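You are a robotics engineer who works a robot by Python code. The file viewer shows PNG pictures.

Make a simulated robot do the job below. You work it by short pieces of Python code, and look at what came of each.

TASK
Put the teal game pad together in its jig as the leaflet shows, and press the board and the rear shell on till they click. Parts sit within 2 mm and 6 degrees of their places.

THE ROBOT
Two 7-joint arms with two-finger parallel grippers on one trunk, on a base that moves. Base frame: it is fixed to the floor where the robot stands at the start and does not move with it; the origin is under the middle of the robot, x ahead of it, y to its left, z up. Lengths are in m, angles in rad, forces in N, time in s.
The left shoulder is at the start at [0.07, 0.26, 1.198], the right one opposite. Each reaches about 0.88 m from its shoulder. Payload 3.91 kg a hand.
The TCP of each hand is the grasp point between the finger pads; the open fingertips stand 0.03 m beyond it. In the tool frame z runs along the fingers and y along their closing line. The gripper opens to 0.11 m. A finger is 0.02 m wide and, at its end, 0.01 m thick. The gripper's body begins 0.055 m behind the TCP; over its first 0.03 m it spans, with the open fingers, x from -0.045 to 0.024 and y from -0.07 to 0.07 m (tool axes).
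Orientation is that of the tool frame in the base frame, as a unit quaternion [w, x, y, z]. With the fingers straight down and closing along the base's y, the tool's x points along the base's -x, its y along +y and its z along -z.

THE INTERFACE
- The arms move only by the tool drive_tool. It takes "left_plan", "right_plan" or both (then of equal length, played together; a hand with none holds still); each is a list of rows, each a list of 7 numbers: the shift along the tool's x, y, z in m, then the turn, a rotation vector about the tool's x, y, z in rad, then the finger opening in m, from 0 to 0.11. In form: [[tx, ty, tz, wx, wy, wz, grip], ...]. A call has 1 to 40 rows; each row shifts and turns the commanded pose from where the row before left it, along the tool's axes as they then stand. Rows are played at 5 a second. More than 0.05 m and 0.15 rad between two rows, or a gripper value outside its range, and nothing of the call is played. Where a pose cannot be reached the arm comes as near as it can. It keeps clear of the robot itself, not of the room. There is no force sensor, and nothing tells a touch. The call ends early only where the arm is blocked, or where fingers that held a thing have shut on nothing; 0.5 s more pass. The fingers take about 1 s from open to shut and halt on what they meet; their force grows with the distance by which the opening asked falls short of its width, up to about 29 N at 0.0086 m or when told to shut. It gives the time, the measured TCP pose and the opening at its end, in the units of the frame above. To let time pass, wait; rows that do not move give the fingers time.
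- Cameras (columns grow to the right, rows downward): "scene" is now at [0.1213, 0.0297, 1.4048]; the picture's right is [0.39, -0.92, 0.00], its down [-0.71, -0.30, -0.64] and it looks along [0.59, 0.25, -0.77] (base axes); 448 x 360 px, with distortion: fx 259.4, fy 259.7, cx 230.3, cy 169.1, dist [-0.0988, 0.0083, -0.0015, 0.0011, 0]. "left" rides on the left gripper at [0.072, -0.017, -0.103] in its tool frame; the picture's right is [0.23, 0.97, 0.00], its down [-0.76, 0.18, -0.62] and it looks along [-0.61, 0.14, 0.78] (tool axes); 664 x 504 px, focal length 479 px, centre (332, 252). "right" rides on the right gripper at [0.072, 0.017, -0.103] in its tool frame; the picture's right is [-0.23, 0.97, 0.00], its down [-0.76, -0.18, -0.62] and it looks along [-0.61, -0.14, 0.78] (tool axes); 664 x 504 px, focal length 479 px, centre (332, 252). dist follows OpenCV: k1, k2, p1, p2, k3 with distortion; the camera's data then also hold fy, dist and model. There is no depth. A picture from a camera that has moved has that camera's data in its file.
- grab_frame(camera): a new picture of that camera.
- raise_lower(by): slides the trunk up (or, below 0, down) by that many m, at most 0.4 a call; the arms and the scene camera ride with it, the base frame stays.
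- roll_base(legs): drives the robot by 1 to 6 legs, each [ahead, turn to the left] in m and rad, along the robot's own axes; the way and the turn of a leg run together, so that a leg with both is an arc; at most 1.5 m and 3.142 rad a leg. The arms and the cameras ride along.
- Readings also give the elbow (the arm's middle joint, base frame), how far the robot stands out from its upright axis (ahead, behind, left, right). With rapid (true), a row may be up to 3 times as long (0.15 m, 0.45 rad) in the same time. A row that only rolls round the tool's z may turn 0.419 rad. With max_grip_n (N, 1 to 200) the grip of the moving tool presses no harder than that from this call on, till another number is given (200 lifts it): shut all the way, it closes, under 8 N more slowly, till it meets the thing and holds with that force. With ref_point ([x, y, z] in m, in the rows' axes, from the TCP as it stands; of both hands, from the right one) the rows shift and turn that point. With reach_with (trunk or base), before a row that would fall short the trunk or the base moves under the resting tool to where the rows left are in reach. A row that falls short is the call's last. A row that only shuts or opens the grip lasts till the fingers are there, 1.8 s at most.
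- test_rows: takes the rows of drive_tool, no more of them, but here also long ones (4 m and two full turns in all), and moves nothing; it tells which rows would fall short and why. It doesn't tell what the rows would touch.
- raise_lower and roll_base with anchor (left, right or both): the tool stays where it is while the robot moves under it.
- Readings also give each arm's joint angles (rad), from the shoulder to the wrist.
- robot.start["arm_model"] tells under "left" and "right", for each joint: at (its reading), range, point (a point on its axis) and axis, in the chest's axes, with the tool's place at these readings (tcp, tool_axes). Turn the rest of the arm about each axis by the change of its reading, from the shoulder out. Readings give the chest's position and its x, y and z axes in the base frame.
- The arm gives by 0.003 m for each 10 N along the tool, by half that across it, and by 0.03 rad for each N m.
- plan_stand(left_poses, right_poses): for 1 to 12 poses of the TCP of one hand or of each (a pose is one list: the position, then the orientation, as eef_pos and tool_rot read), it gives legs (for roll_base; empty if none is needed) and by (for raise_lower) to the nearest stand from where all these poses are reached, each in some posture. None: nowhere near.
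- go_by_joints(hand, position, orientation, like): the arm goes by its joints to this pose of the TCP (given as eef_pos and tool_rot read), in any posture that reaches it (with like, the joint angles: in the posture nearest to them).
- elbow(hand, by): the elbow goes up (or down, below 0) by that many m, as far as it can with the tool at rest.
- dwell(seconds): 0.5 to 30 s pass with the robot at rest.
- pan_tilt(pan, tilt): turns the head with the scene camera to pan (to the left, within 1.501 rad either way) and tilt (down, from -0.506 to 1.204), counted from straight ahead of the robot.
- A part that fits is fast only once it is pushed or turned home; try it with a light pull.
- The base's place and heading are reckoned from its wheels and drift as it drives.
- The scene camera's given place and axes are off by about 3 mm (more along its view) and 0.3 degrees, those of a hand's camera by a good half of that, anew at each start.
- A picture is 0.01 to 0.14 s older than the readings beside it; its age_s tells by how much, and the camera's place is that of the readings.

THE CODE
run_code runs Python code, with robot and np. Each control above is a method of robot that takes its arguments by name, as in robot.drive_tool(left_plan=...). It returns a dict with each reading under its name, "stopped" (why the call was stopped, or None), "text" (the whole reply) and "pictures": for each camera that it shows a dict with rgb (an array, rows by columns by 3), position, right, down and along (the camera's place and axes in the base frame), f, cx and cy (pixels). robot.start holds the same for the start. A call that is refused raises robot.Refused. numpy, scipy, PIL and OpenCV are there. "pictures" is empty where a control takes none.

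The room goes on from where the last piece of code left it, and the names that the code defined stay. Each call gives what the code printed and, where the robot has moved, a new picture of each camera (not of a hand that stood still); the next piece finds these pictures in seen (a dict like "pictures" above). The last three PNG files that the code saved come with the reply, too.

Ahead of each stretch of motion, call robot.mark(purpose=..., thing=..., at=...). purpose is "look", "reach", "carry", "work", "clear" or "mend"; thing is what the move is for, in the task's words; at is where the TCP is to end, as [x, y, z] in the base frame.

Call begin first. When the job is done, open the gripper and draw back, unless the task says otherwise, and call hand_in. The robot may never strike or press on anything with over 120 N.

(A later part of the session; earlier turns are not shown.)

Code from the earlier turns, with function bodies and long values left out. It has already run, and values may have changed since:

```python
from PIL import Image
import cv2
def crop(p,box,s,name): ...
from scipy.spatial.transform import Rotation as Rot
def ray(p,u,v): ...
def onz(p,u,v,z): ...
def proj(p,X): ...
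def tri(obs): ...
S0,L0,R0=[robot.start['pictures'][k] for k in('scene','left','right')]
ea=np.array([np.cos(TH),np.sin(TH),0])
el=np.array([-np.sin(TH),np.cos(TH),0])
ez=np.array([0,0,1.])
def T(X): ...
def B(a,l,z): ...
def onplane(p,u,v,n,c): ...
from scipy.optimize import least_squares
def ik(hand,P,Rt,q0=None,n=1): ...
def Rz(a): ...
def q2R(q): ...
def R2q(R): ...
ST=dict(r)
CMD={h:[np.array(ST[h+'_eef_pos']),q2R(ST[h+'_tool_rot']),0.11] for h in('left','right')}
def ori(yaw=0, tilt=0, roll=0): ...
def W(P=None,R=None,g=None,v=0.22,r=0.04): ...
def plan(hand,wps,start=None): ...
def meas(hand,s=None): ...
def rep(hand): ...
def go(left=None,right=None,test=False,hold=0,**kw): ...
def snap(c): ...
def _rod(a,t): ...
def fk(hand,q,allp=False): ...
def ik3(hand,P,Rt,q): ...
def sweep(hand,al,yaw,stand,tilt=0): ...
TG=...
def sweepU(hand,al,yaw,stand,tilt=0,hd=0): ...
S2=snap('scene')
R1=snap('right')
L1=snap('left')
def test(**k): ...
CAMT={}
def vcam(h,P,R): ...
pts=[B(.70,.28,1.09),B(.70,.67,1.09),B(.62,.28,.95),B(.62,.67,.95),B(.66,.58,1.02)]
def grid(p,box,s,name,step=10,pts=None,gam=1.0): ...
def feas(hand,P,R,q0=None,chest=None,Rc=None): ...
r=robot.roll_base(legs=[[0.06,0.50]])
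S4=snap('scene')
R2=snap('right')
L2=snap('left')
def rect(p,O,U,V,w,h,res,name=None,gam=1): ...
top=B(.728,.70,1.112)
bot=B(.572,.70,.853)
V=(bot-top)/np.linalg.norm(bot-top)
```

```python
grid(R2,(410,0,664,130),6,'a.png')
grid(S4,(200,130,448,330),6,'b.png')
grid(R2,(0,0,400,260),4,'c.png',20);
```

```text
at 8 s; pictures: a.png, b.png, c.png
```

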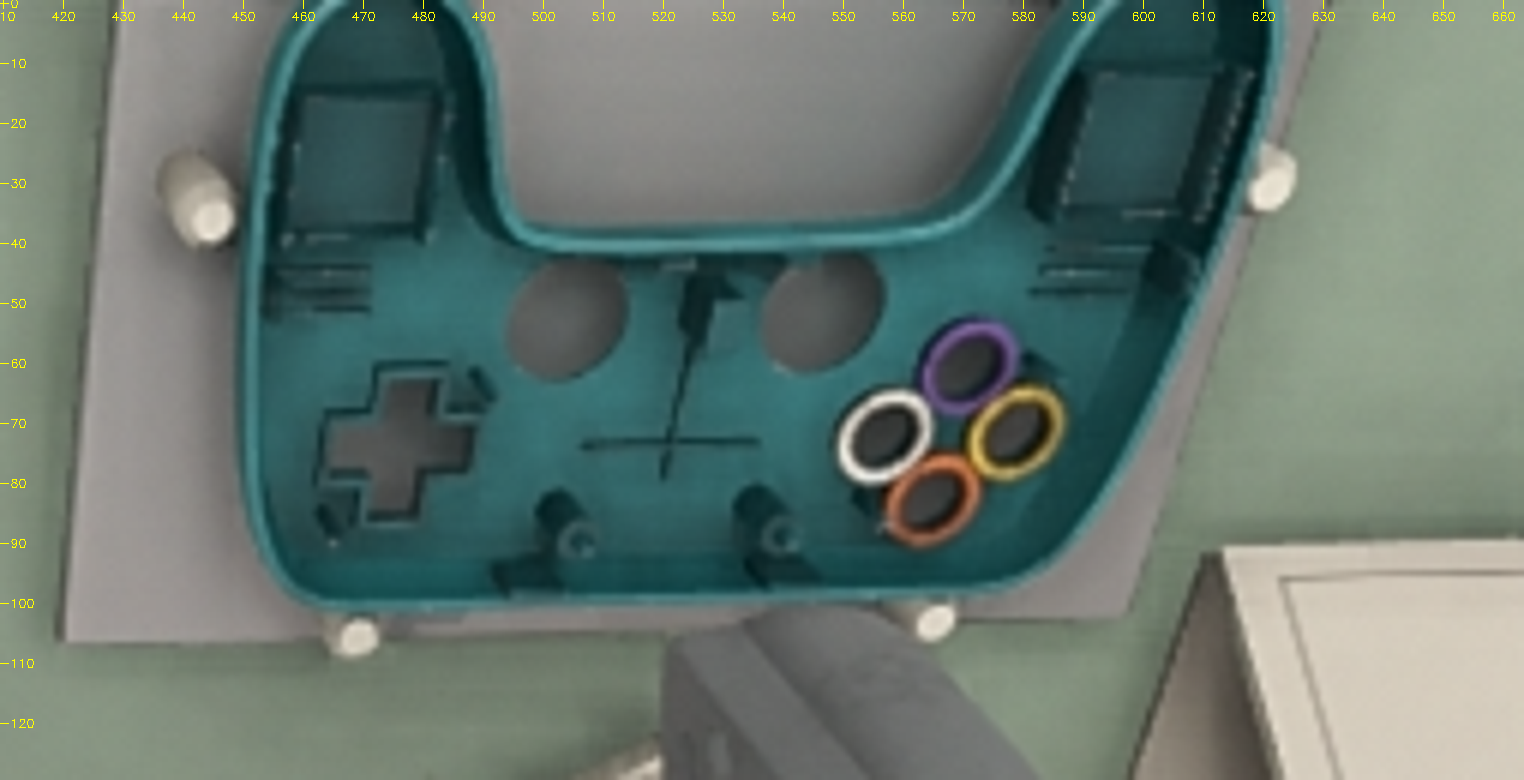

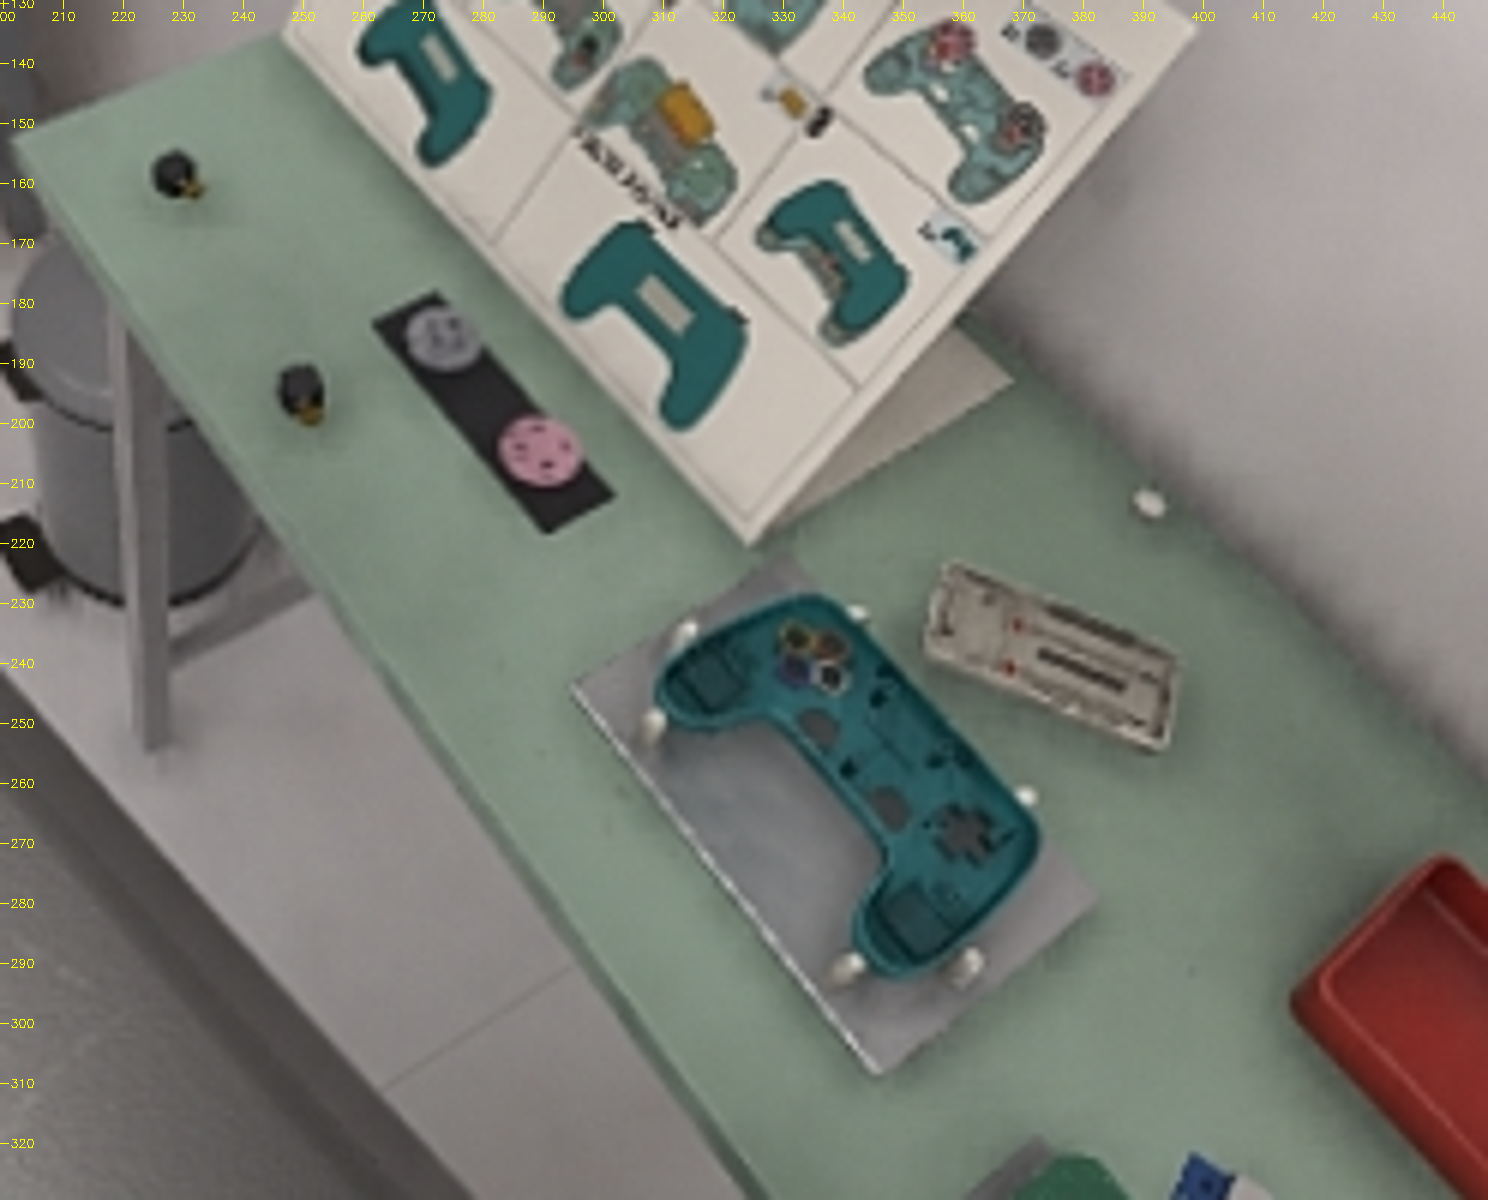

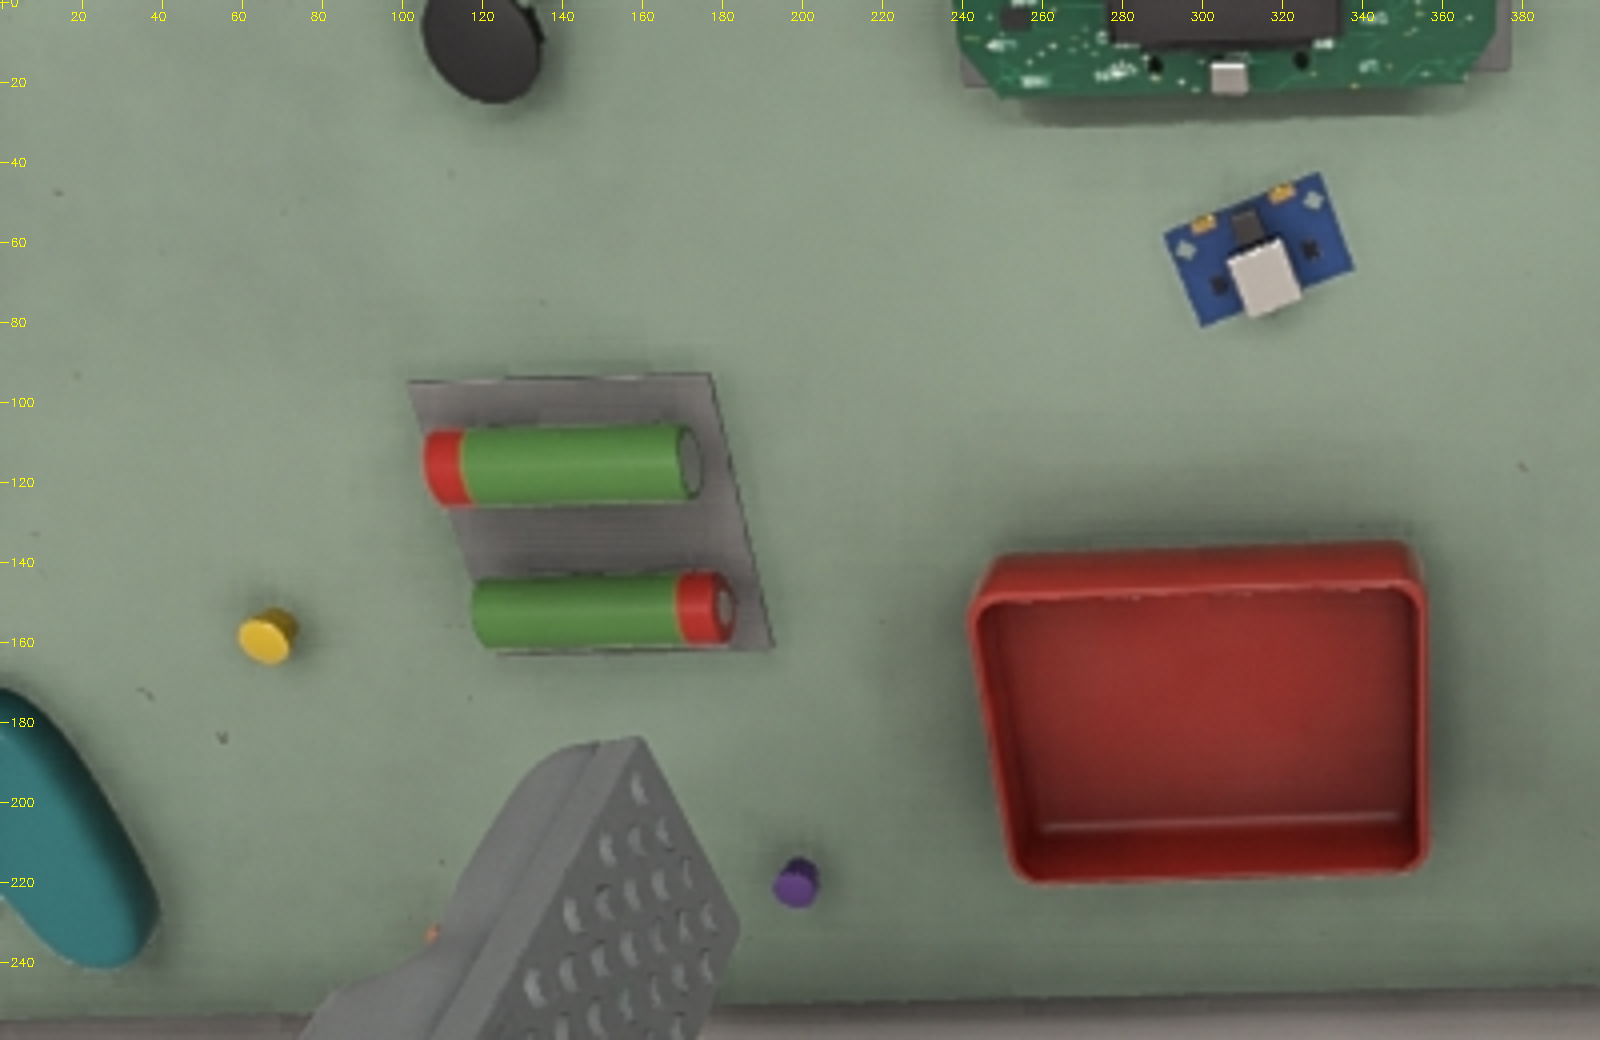

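```python
def tt(n,obs):
    X,e=tri(obs);print(n,T(X),(e*1e3).round(1));return X
tt('white btn',[(R2,499,233.5),(L2,94,68),(S4,391.5,212.7)])
tt('plate FR',[(R2,420.3,106.5),(S4,383,279.5)])
tt('leaf corner',[(R2,613,90.5),(S4,324.5,220.5)])
tt('peg1',[(R2,469,105.7),(S4,370.7,262)])
tt('peg2',[(R2,565.3,103),(S4,342.3,231.3)])
tt('peg3',[(R2,444.5,36),(S4,361.5,289.5)])
tt('peg4',[(R2,621.3,30.5),(S4,314,233.8)])
tt('w ring',[(R2,556.7,72.3),(S4,338,242.2)])
tt('y ring',[(R2,578.7,71.5),(S4,332.3,235.7)])
for n,uv in dict(w=(556.7,72.3),y=(578.7,71.5),p=(570.8,60.5),o=(565,82.8)).items():print(n,T(onz(R2,*uv,.88)))
print('yellow',T(onz(R2,65.5,159.7,.868)),'purple',T(onz(R2,198,221.5,.868)),'dpad',T(onz(R2,120,10,.872)))
print('motors',T(onz(S4,228.5,158.5,.865)),T(onz(S4,249.7,194.5,.865)),'pads',T(onz(S4,273.3,185.7,.865)),T(onz(S4,289.5,204.5,.865)))
def top(p,a0,a1,l0,l1,z,res,name=None,gam=1,step=.01,pts=None):
    im=rect(p,B(a1,l1,z),-el,-ea,l1-l0,a1-a0,res,None,gam).copy()
    for l in np.arange(np.ceil(l0/step)*step,l1,step):
        x=int(round((l1-l)/res));cv2.line(im,(x,0),(x,8),(255,255,0),1);cv2.putText(im,'%d'%round(l*1e3),(x-12,20),0,.4,(255,255,0),1)
    for a in np.arange(np.ceil(a0/step)*step,a1,step):
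        y=int(round((a1-a)/res));cv2.line(im,(0,y),(8,y),(255,255,0),1);cv2.putText(im,'%d'%round(a*1e3),(10,y+4),0,.4,(255,255,0),1)
    for a,l in (pts if pts is not None else []):cv2.circle(im,(int(round((l1-l)/res)),int(round((a1-a)/res))),2,(255,0,0),-1)
    if name:Image.fromarray(im).save(name)
    return im
top(R2,.45,.60,.04,.26,.88,.00015,'a.png',.8);
```

```text
white btn [0.7537 0.1629 0.8721] [0.4 0.8 1. ]
plate FR [0.5789 0.048  0.8643] [0.9 0.9]
leaf corner [0.5692 0.2539 0.8662] [1.1 1.1]
peg1 [0.5713 0.0958 0.8876] [0.2 0.2]
peg2 [0.5734 0.1972 0.8862] [0.2 0.2]
peg3 [0.5001 0.0623 0.888 ] [0.9 0.9]
peg4 [0.5038 0.2332 0.8846] [0.4 0.4]
w ring [0.5413 0.1809 0.8846] [0.3 0.3]
y ring [0.5411 0.2025 0.8857] [0.3 0.3]
w [0.5431 0.1832 0.88  ]
y [0.5433 0.2055 0.88  ]
p [0.5318 0.1945 0.88  ]
o [0.5543 0.1945 0.88  ]
yellow [ 0.6244 -0.3668  0.868 ] purple [ 0.7195 -0.2296  0.868 ] dpad [ 0.4672 -0.249   0.872 ]
motors [0.4577 0.6027 0.865 ] [0.4364 0.4397 0.865 ] pads [0.5185 0.4299 0.865 ] [0.5175 0.3486 0.865 ]
at 8 s; pictures: a.png
```

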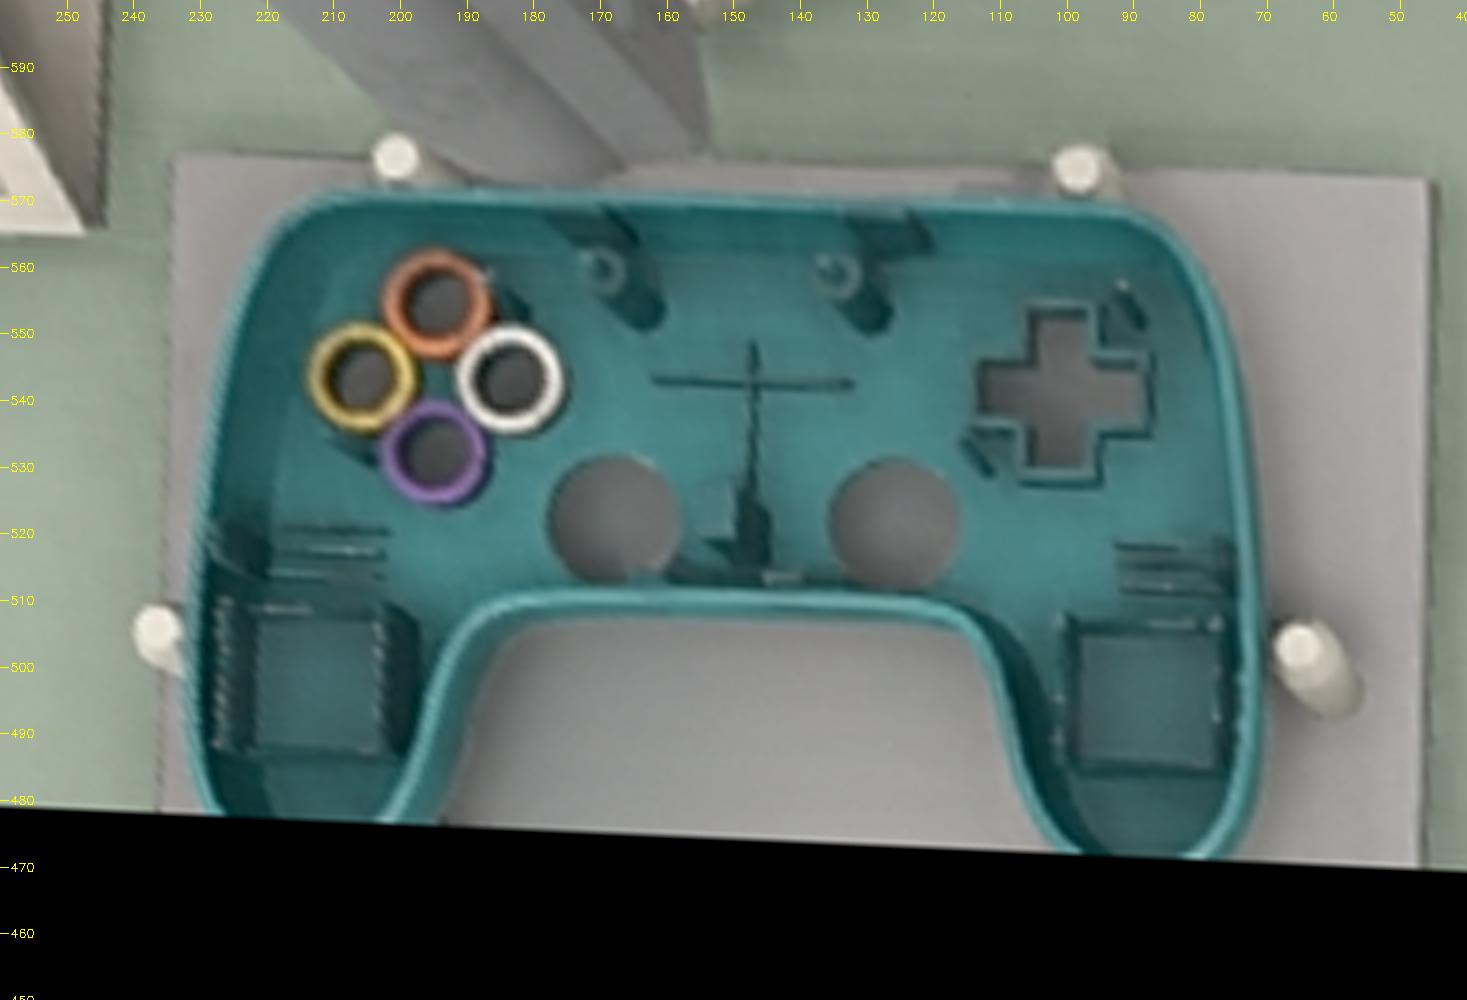

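```python
for h,ps in(('left',(L1,L2)),('right',(R1,R2))):
    for p in ps:
        print(h,p['R'].T@(p['position']-p['tcp']),(p['R'].T@np.stack([p['right'],p['down'],p['along']],1)).T.ravel())
def ftips(w,hw=.01):return np.array([[x,y,.03] for y in(-w/2,w/2) for x in(hw,-hw)])
ims=[]
for p in(L2,R2):
    uv=proj(p,p['tcp']+ftips(.11)@p['R'].T);print(uv)
    row=[]
    for c in(uv[:2].mean(0),uv[2:].mean(0)):
        c=c.astype(int);row.append(grid(p,(c[0]-50,c[1]-50,c[0]+50,c[1]+50),7,None,pts=[uv]))
    ims.append(np.hstack(row))
Image.fromarray(ims[0]).save('a.png');Image.fromarray(ims[1]).save('b.png')
```

```text
left [ 0.0719 -0.0168 -0.1024] [ 0.2245  0.9745 -0.0006 -0.762   0.1752 -0.6233 -0.6073  0.1404  0.782 ]
left [ 0.0733 -0.0178 -0.1027] [ 0.2291  0.9734 -0.0019 -0.762   0.1781 -0.6225 -0.6056  0.144   0.7826]
right [ 0.074   0.0168 -0.1059] [-0.2289  0.9734  0.0002 -0.7599 -0.1786 -0.625  -0.6084 -0.1432  0.7806]
right [ 0.0729  0.0162 -0.1044] [-0.2273  0.9739 -0.0016 -0.7628 -0.179  -0.6215 -0.6055 -0.1401  0.7835]
[[153.4245 108.4849]
 [153.2029 169.1936]
 [508.07   184.8747]
 [481.8036 234.1324]]
[[159.4113 180.6634]
 [185.2017 230.0606]
 [512.2254 104.3204]
 [512.1997 164.9467]]
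at 8 s; pictures: a.png, b.png
```

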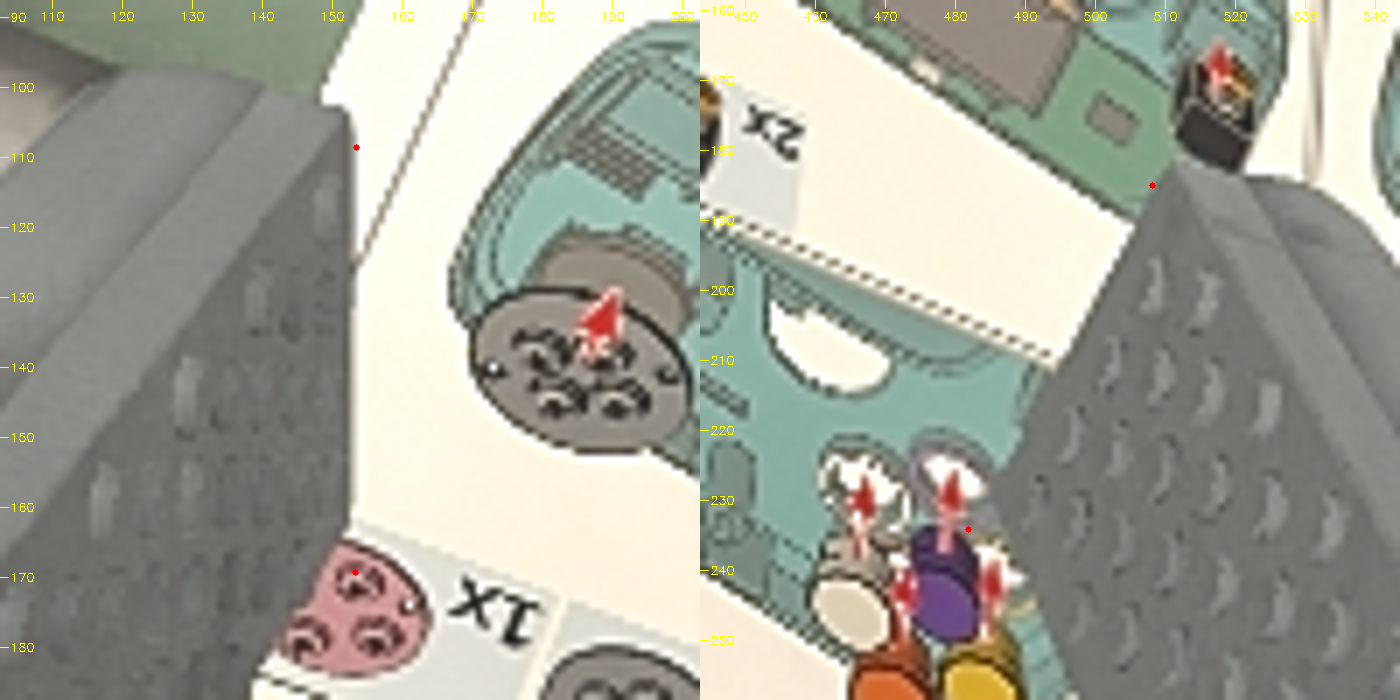

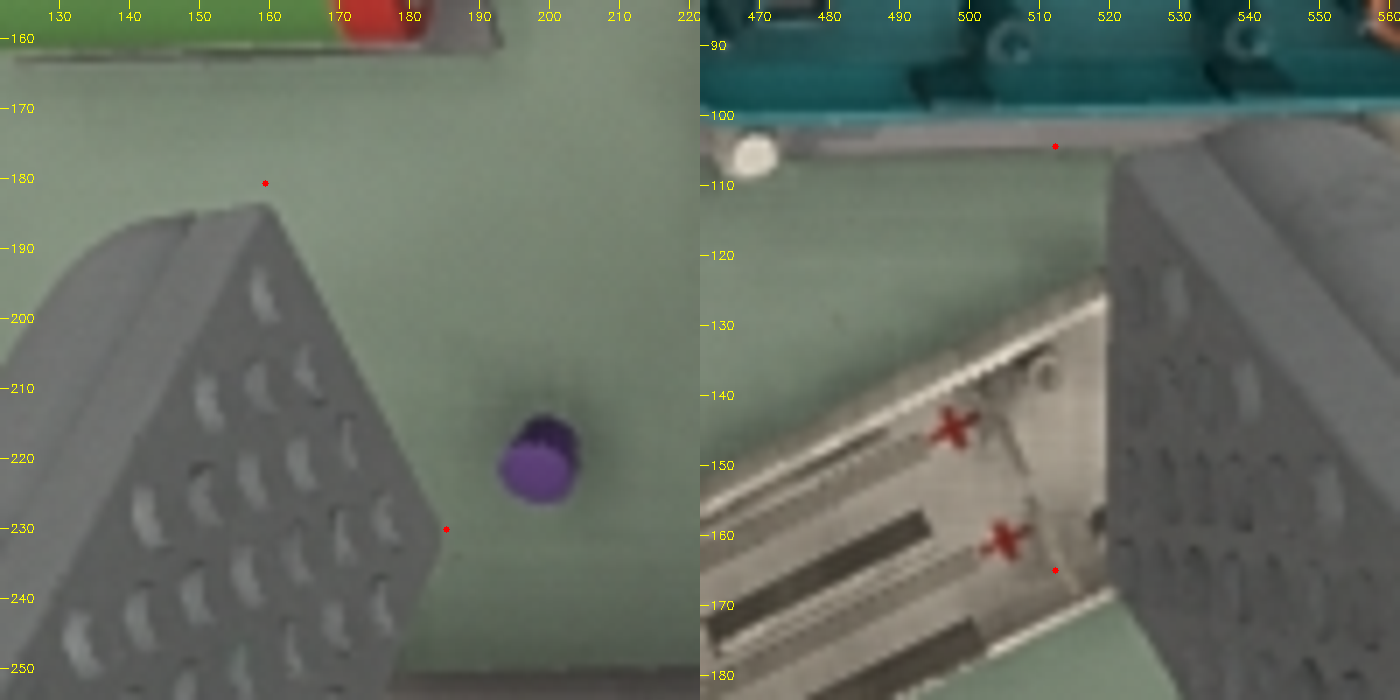

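```python
def nomA(s):
    y=np.radians(13.12)*s;p=np.radians(38.57)
    r=np.array([np.sin(y),np.cos(y),0]);f=np.array([-np.cos(y),np.sin(y),0])
    al=f*np.sin(p)+np.array([0,0,np.cos(p)]);d=f*np.cos(p)-np.array([0,0,np.sin(p)])
    return np.stack([r,d,al],1)
FO={'left':np.array([(152.8,102.5),(152.6,162.5),(512.5,181.5),(486,230.5)]),'right':np.array([(159.5,183),(185,231),(520,105.8),(519.8,167)])}
for h,s in(('left',1),('right',-1)):
    def f(t):
        CAMT[h]=(t,nomA(s));return (proj(vcam(h,np.zeros(3),np.eye(3)),ftips(.11))-FO[h]).ravel()
    o=least_squares(f,[.072,-.017*s,-.103]);f(o.x);print(h,o.x,o.fun.round(1))
def tip2tcp(X,R,x=0,y=0,z=.03):return X-R@np.array([x,y,z])
Rw=ori(-5,17)
Pw=tip2tcp(B(.742,.163,.915),Rw)
wp=[W(B(.60,.22,1.19),ori(3,5),.035,r=.1),W(Pw,Rw)]
test(left=wp);print(T(Pw),feas('left',Pw,Rw))
```

```text
left [ 0.0712 -0.0175 -0.1016] [-0.1 -0.2  0.1  1.8  0.2 -1.5 -0.2 -0.2]
right [ 0.0724  0.0152 -0.1012] [-0.2 -0.5  0.6  1.6  0.1 -0.7 -0.5 -0.1]
11 rows: every row is in reach
[0.7333 0.1638 0.9437] (array([ 1.53, -0.07, -2.03,  0.82, -0.97,  0.08,  2.29]), np.float64(0.0))
at 8 s; pictures: scene
```

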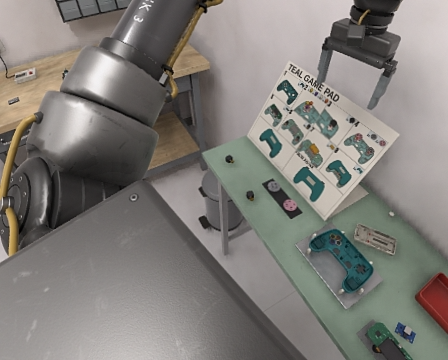

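```python
TH=0.2813
ea=np.array([np.cos(TH),np.sin(TH),0]);el=np.array([-np.sin(TH),np.cos(TH),0])
print('back edge',T(onz(R2,20,254,.858)),T(onz(R2,300,248.5,.858)),T(onz(R2,550,243.5,.858)))
Xw=tt('white btn',[(R2,499,233.5),(L2,94,68),(S4,391.5,212.7)])
Rw=ori(0,17)
Pw=tip2tcp(Xw+B(-.012,0,.04),Rw)
robot.mark(purpose="reach",thing="white button",at=list(Pw))
r=robot.pan_tilt(pan=-0.12,tilt=0.95);ST.update(r)
S5=snap('scene')
go(left=[W(B(.61,.215,1.18),ori(4,5),.03,r=.08),W(Pw,Rw)])
L3=snap('left');R3=snap('right');S6=snap('scene')
grid(L3,(230,60,450,280),5,'a.png');grid(R3,(380,60,600,280),5,'b.png');
```

```text
back edge [ 0.7791 -0.4791  0.858 ] [ 0.7794 -0.0877  0.858 ] [0.7795 0.2556 0.858 ]
white btn [0.7505 0.177  0.8721] [0.4 0.8 1. ]
left t 12.1 T [0.7295 0.1768 0.9393] err mm [-0.2891 -0.107  -1.4627] rot err deg [-0.05  0.29  0.02] w 0.0301 q [1.566, -0.106, -2.169, 0.845, -0.899, 0.157, 2.464] elbow [0.4531 0.2797 1.282 ] chest z 1.2981
at 12 s; pictures: scene, left, a.png, b.png
```

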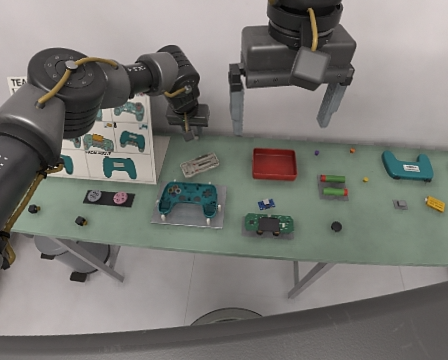

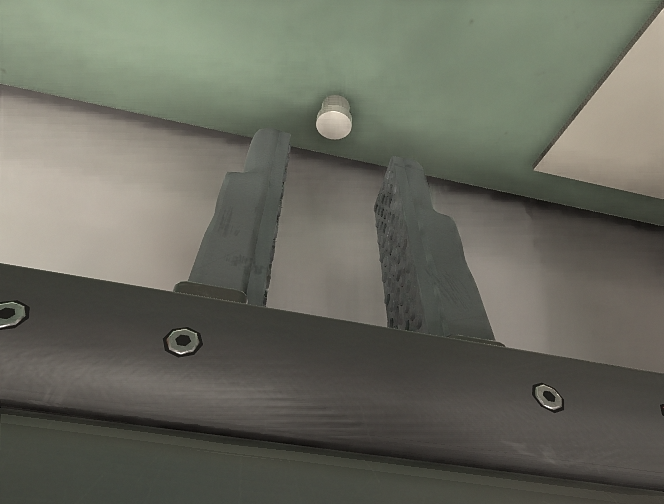

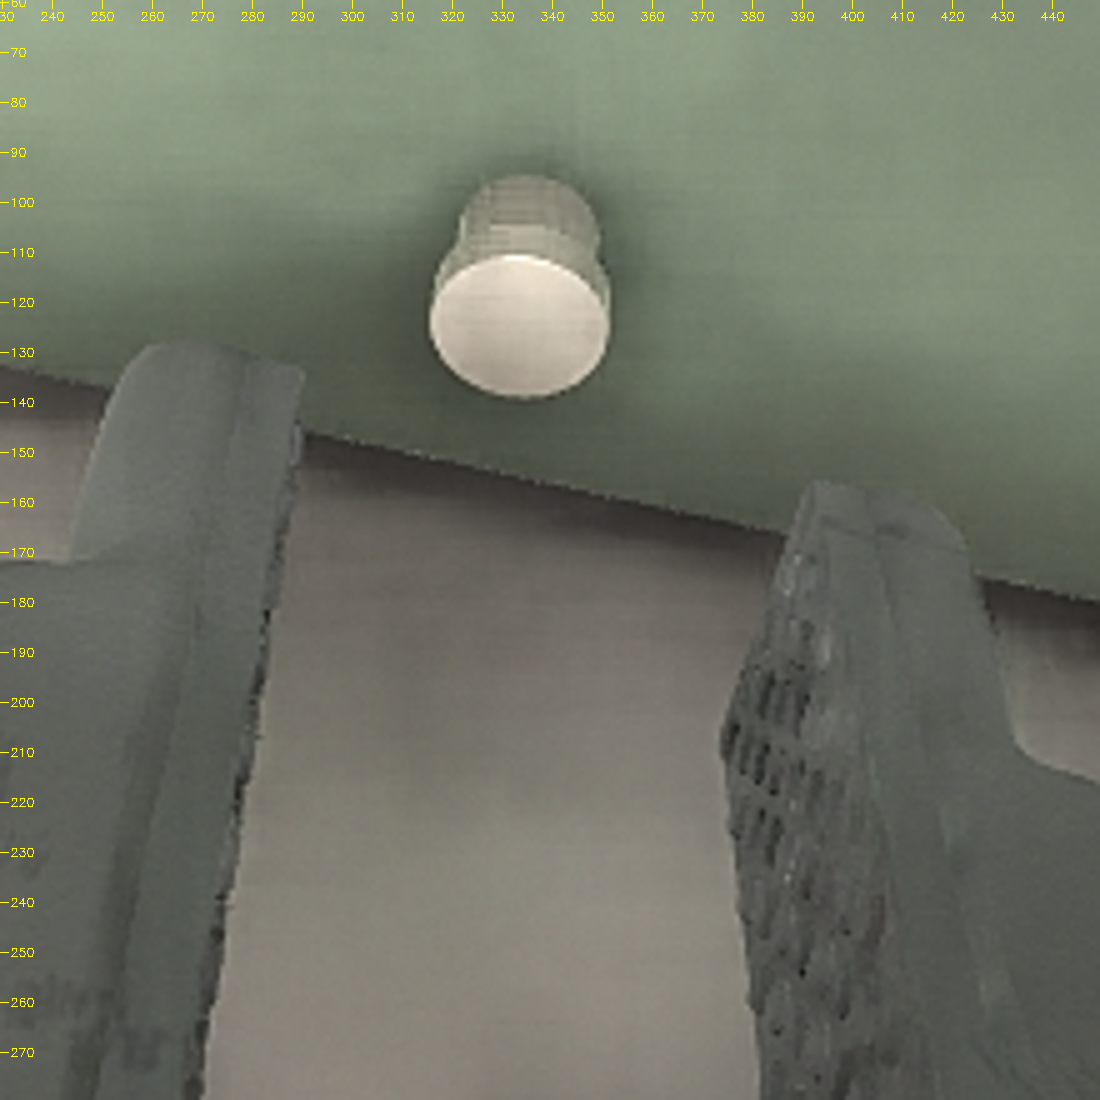

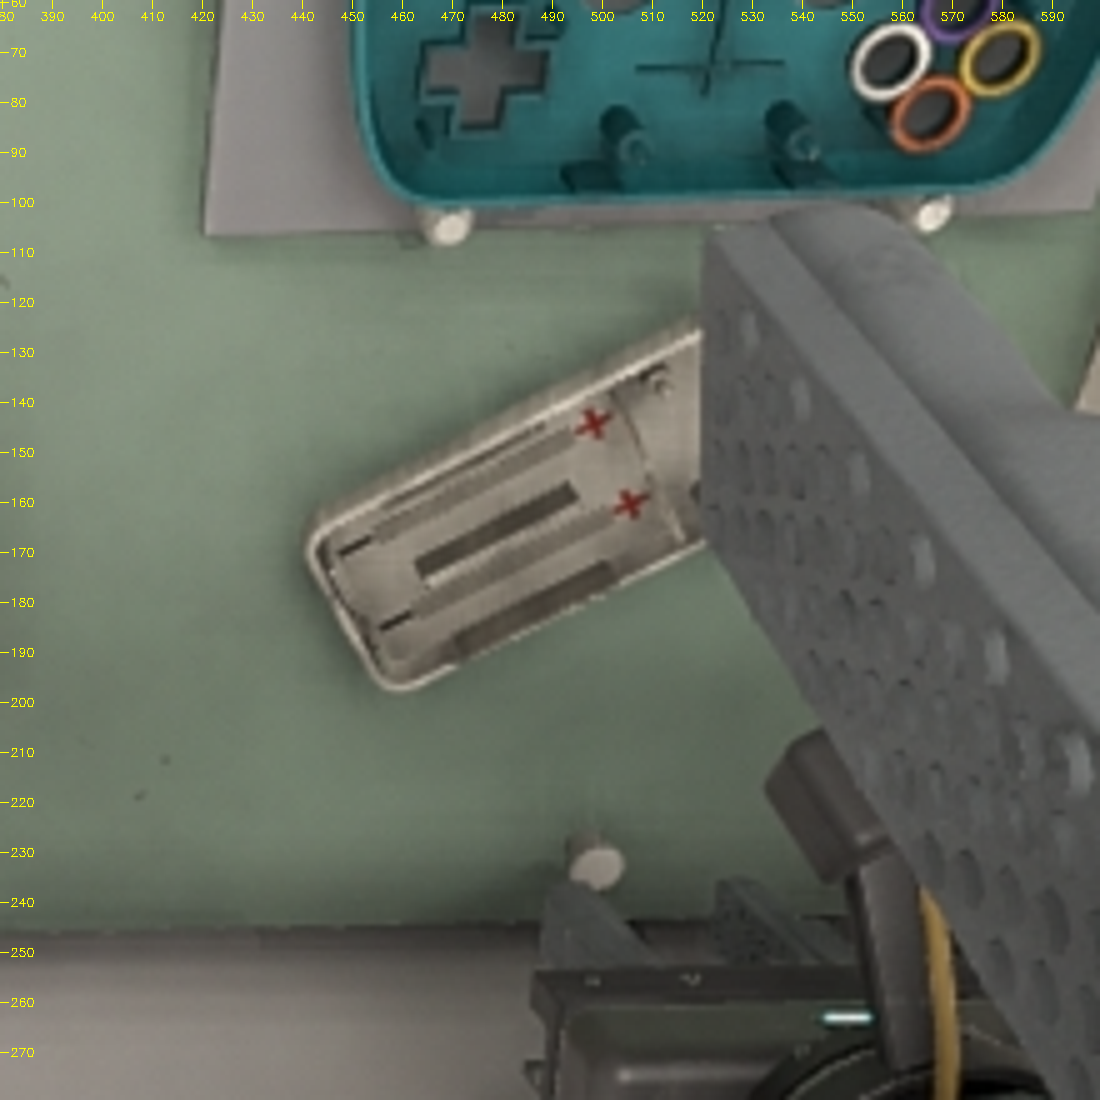

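```python
FOB={'left':[(ftips(.11),FO['left']),(ftips(.03)[[0,2,3]],np.array([(290.5,133.3),(391.8,154.8),(373.5,208)]))],'right':[(ftips(.11),FO['right'])]}
SG={'left':1,'right':-1}
def calib(h):
    def f(t):
        CAMT[h]=(t,nomA(SG[h]));return np.concatenate([(proj(vcam(h,np.zeros(3),np.eye(3)),X)-uv).ravel() for X,uv in FOB[h]])
    o=least_squares(f,CAMT[h][0]);f(o.x);print(h,o.x,o.fun.round(1))
calib('left')
def fuse(p,h):
    A=np.stack([p['right'],p['down'],p['along']],1);Rc=A@nomA(SG[h]).T
    R=Rot.from_matrix([Rc,p['R']]).mean().as_matrix()
    P=(p['tcp']+p['position']-R@np.array([.0724,-.0169*SG[h],-.1033]))/2
    return P,R
def cal(p,h):
    P,R=fuse(p,h);c=vcam(h,P,R);c.update(rgb=p['rgb'],tcp=P,R=R,w=p['w'],raw=p,h=h);return c
def look(h):
    c=cal(snap(h),h);c['cmd']=[CMD[h][0].copy(),CMD[h][1].copy()];c['q']=ST[h+'_joint angles']
    print('fused-cmd mm',T(c['tcp']-CMD[h][0]).round(4)*1e3,'deg',np.degrees(T(Rot.from_matrix(c['R']@CMD[h][1].T).as_rotvec())).round(2));return c
cL2,cL3,cR2=cal(L2,'left'),cal(L3,'left'),cal(R2,'right')
tt('white',[(cL2,94,68),(cL3,333.6,124.7),(cR2,499,232.8)])
tt('white LL',[(cL2,94,68),(cL3,333.6,124.7)])
def circ(C,r,n=48,R=None):
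    t=np.linspace(0,2*np.pi,n,endpoint=False);return C+r*(np.outer(np.cos(t),ea)+np.outer(np.sin(t),el))
for z in(.866,.87,.874):print(z,T(onz(cL3,333.6,124.9,z)),np.linalg.norm(onz(cL3,315.5,124.7,z)-onz(cL3,351.6,124.7,z)))
for z in(.854,.858,.862):print('edge',z,T(onz(cL3,330,153.8,z)),T(onz(cL2,60,72,z)),T(onz(cR2,450,245.5,z)))
C=onz(cL3,333.6,124.9,.87)
grid(cL3,(300,80,370,150),12,'a.png',pts=[proj(cL3,circ(C,.0065)),proj(cL3,circ(C-ez*.004,.0065)),proj(cL3,circ(C-ez*.012,.005))])
grid(cL2,(40,30,140,110),10,'b.png');
```

```text
left [ 0.0712 -0.0175 -0.1014] [-0.4  0.  -0.2  2.1  0.4 -1.2 -0.   0.2  2.2 -0.5 -1.  -0.8 -1.2  0.2]
white [0.7532 0.1765 0.8683] [0.1 1.8 1.7]
white LL [0.7518 0.1771 0.8718] [0.5 0.5]
0.866 [0.7572 0.1776 0.866 ] 0.014272886027300386
0.87 [0.7539 0.1771 0.87  ] 0.01389073896045367
0.874 [0.7506 0.1766 0.874 ] 0.013508591893607012
edge 0.854 [0.7839 0.1812 0.854 ] [0.7789 0.1409 0.854 ] [0.7821 0.1178 0.854 ]
edge 0.858 [0.7801 0.1806 0.858 ] [0.7768 0.1424 0.858 ] [0.7789 0.1167 0.858 ]
edge 0.862 [0.7764 0.1801 0.862 ] [0.7747 0.1438 0.862 ] [0.7758 0.1155 0.862 ]
at 12 s; pictures: a.png, b.png
```

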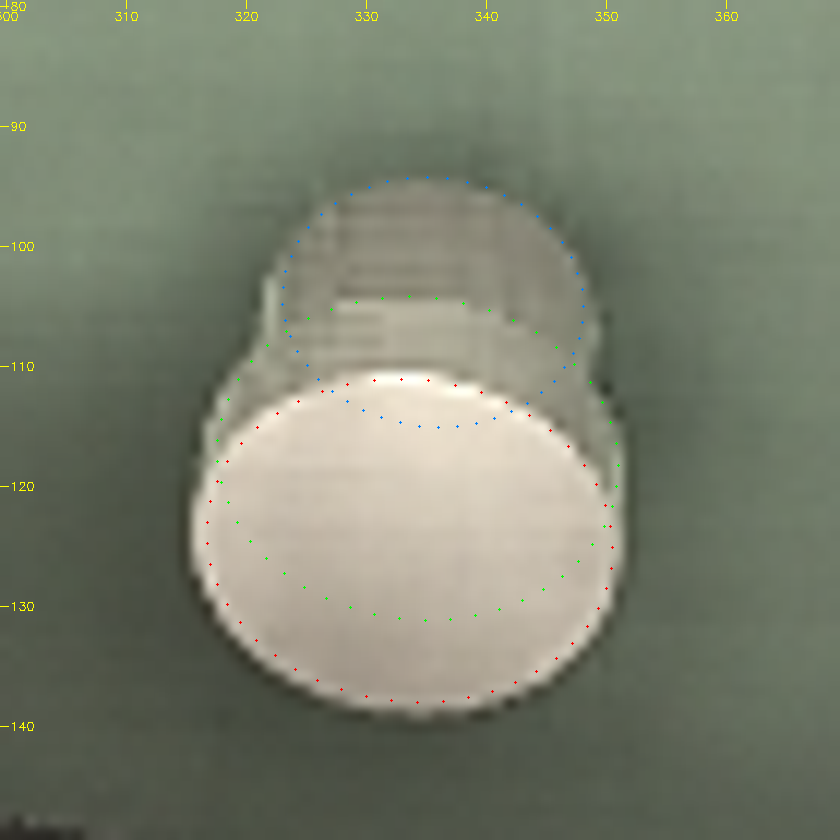

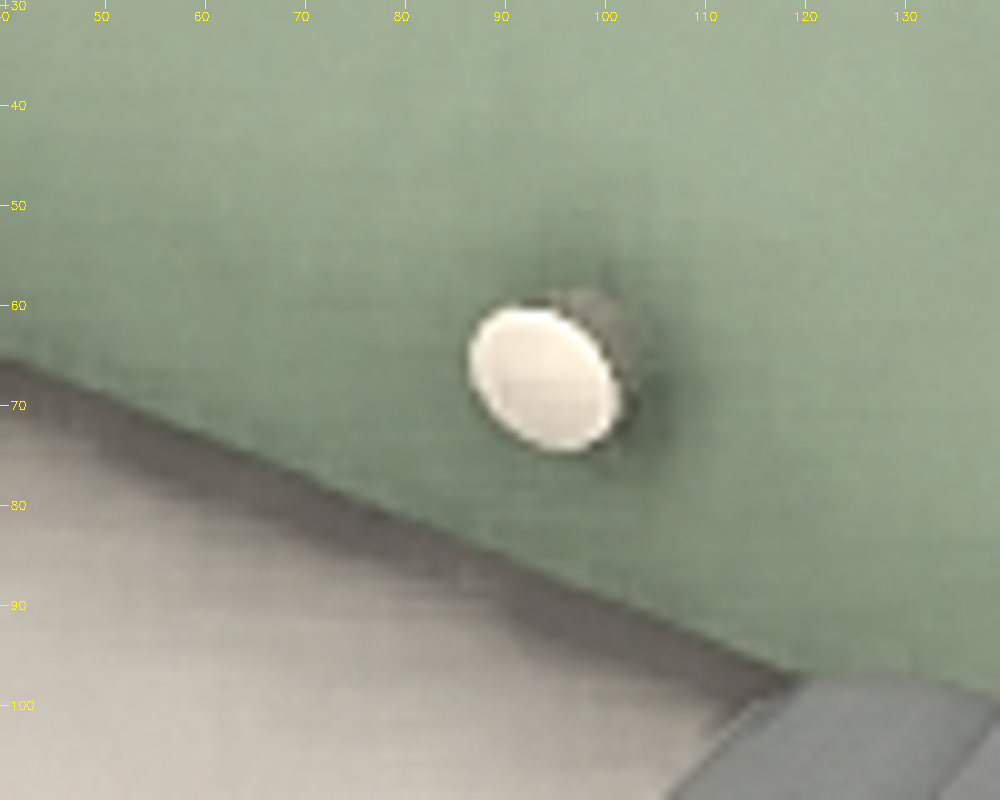

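```python
def grip(h,g,n=None,rows=1):
    kw={} if n is None else dict(max_grip_n=n)
    o=robot.drive_tool(**{h+'_plan':[[0,0,0,0,0,0,g]]*rows},**kw);ST.update(o);CMD[h][2]=g;rep(h)
    if o['stopped']:print('STOPPED',o['stopped'])
print(T(cL3['tcp']-CMD['left'][0]))
off=CMD['left'][0]-cL3['tcp']
Xw=onz(cL3,333.6,124.9,.8715)
Rw=ori(0,19)
Pg=tip2tcp(Xw-ez*.0045,Rw,x=.0035)
robot.mark(purpose="reach",thing="white button",at=list(Pg))
go(left=[W(Pg+off+ez*.015-ea*.003,Rw,.024,v=.08,r=.01),W(Pg+off,v=.04)])
L4=look('left');R4=snap('right')
grid(L4,(270,110,410,250),7,'a.png',pts=[proj(L4,circ(Xw,.0068))]);grid(R4,(470,200,540,270),14,'b.png',pts=[proj(cR2,L4['tcp']+ftips(.024)@L4['R'].T),proj(cR2,Xw)]);
```

```text
[ 0.0002 -0.0002 -0.002 ]
left t 13.5 T [0.7459 0.177  0.8973] err mm [-0.0442 -0.2094 -1.2229] rot err deg [ 0.01  0.17 -0.04] w 0.024 q [1.436, -0.173, -2.162, 0.602, -0.86, 0.152, 2.337] elbow [0.4517 0.2526 1.2311] chest z 1.2981
fused-cmd mm [ 0.3 -0.4 -1.2] deg [ 0.06  0.13 -0.04]
at 14 s; pictures: scene, left, a.png, b.png
```

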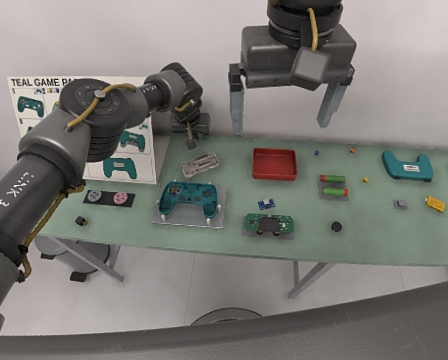

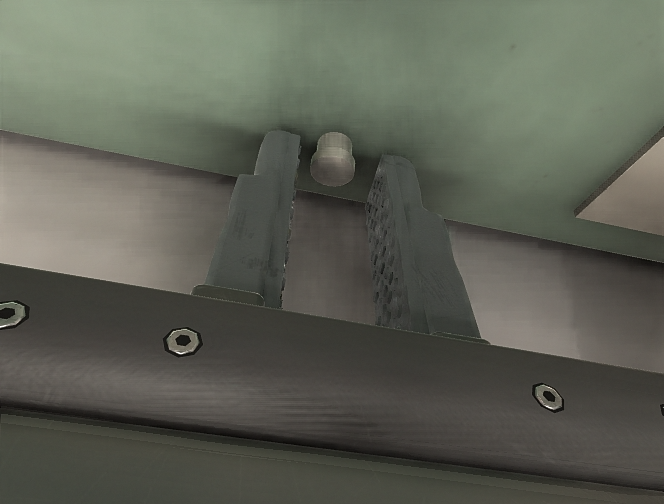

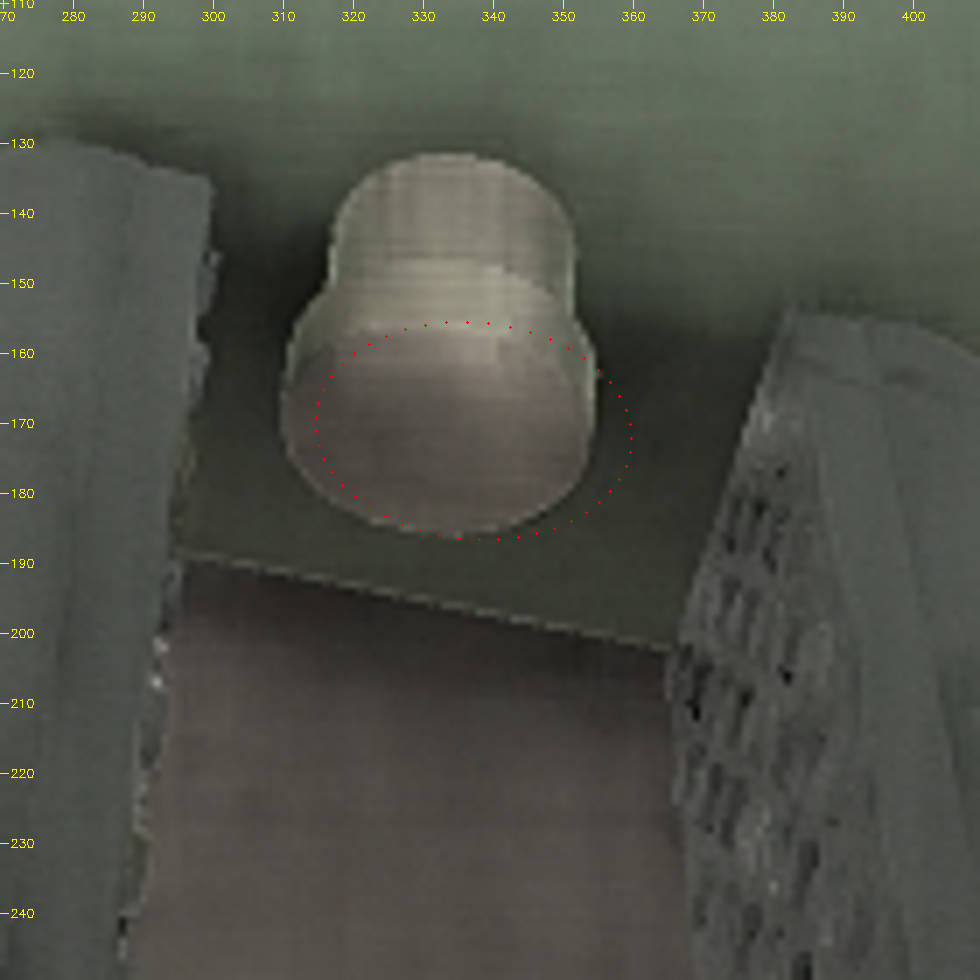

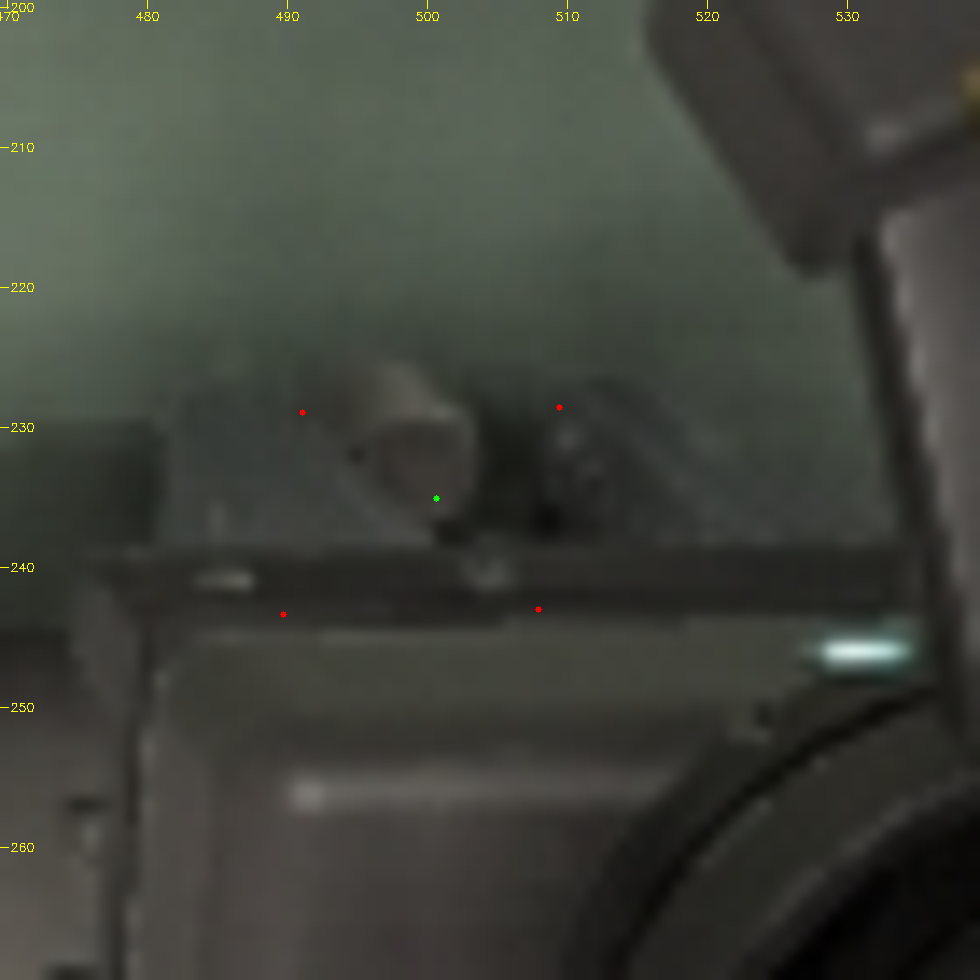

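```python
def shift(a,b,box):
    g=lambda p:cv2.cvtColor(p['rgb'][box[1]:box[3],box[0]:box[2]],cv2.COLOR_RGB2GRAY).astype(np.float32)
    w=np.eye(2,3,dtype=np.float32);cc,w=cv2.findTransformECC(g(a),g(b),w,cv2.MOTION_TRANSLATION,(3,100,1e-6),None,3);return w[:,2],round(cc,3)
L4b=look('left');print(shift(L4,L4b,(303,120,364,188)))
grip('left',0,n=12)
L5=look('left')
grid(L5,(270,110,410,250),7,'a.png',gam=.7,pts=[proj(L5,L5['tcp']+ftips(L5['w'])@L5['R'].T)]);
```

```text
fused-cmd mm [ 0.3 -0.4 -1.2] deg [ 0.06  0.13 -0.04]
(array([-0.0207,  0.0143], dtype=float32), 1.0)
left t 15.1 T [0.746  0.1772 0.8975] err mm [ 0.0113 -0.0172 -1.0229] rot err deg [ 0.01  0.17 -0.04] w 0.0127 q [1.436, -0.175, -2.162, 0.597, -0.862, 0.155, 2.334] elbow [0.4491 0.2514 1.2306] chest z 1.2981
fused-cmd mm [ 0.4 -0.2 -0.9] deg [ 0.07  0.15 -0.04]
at 15 s; pictures: scene, left, a.png
```

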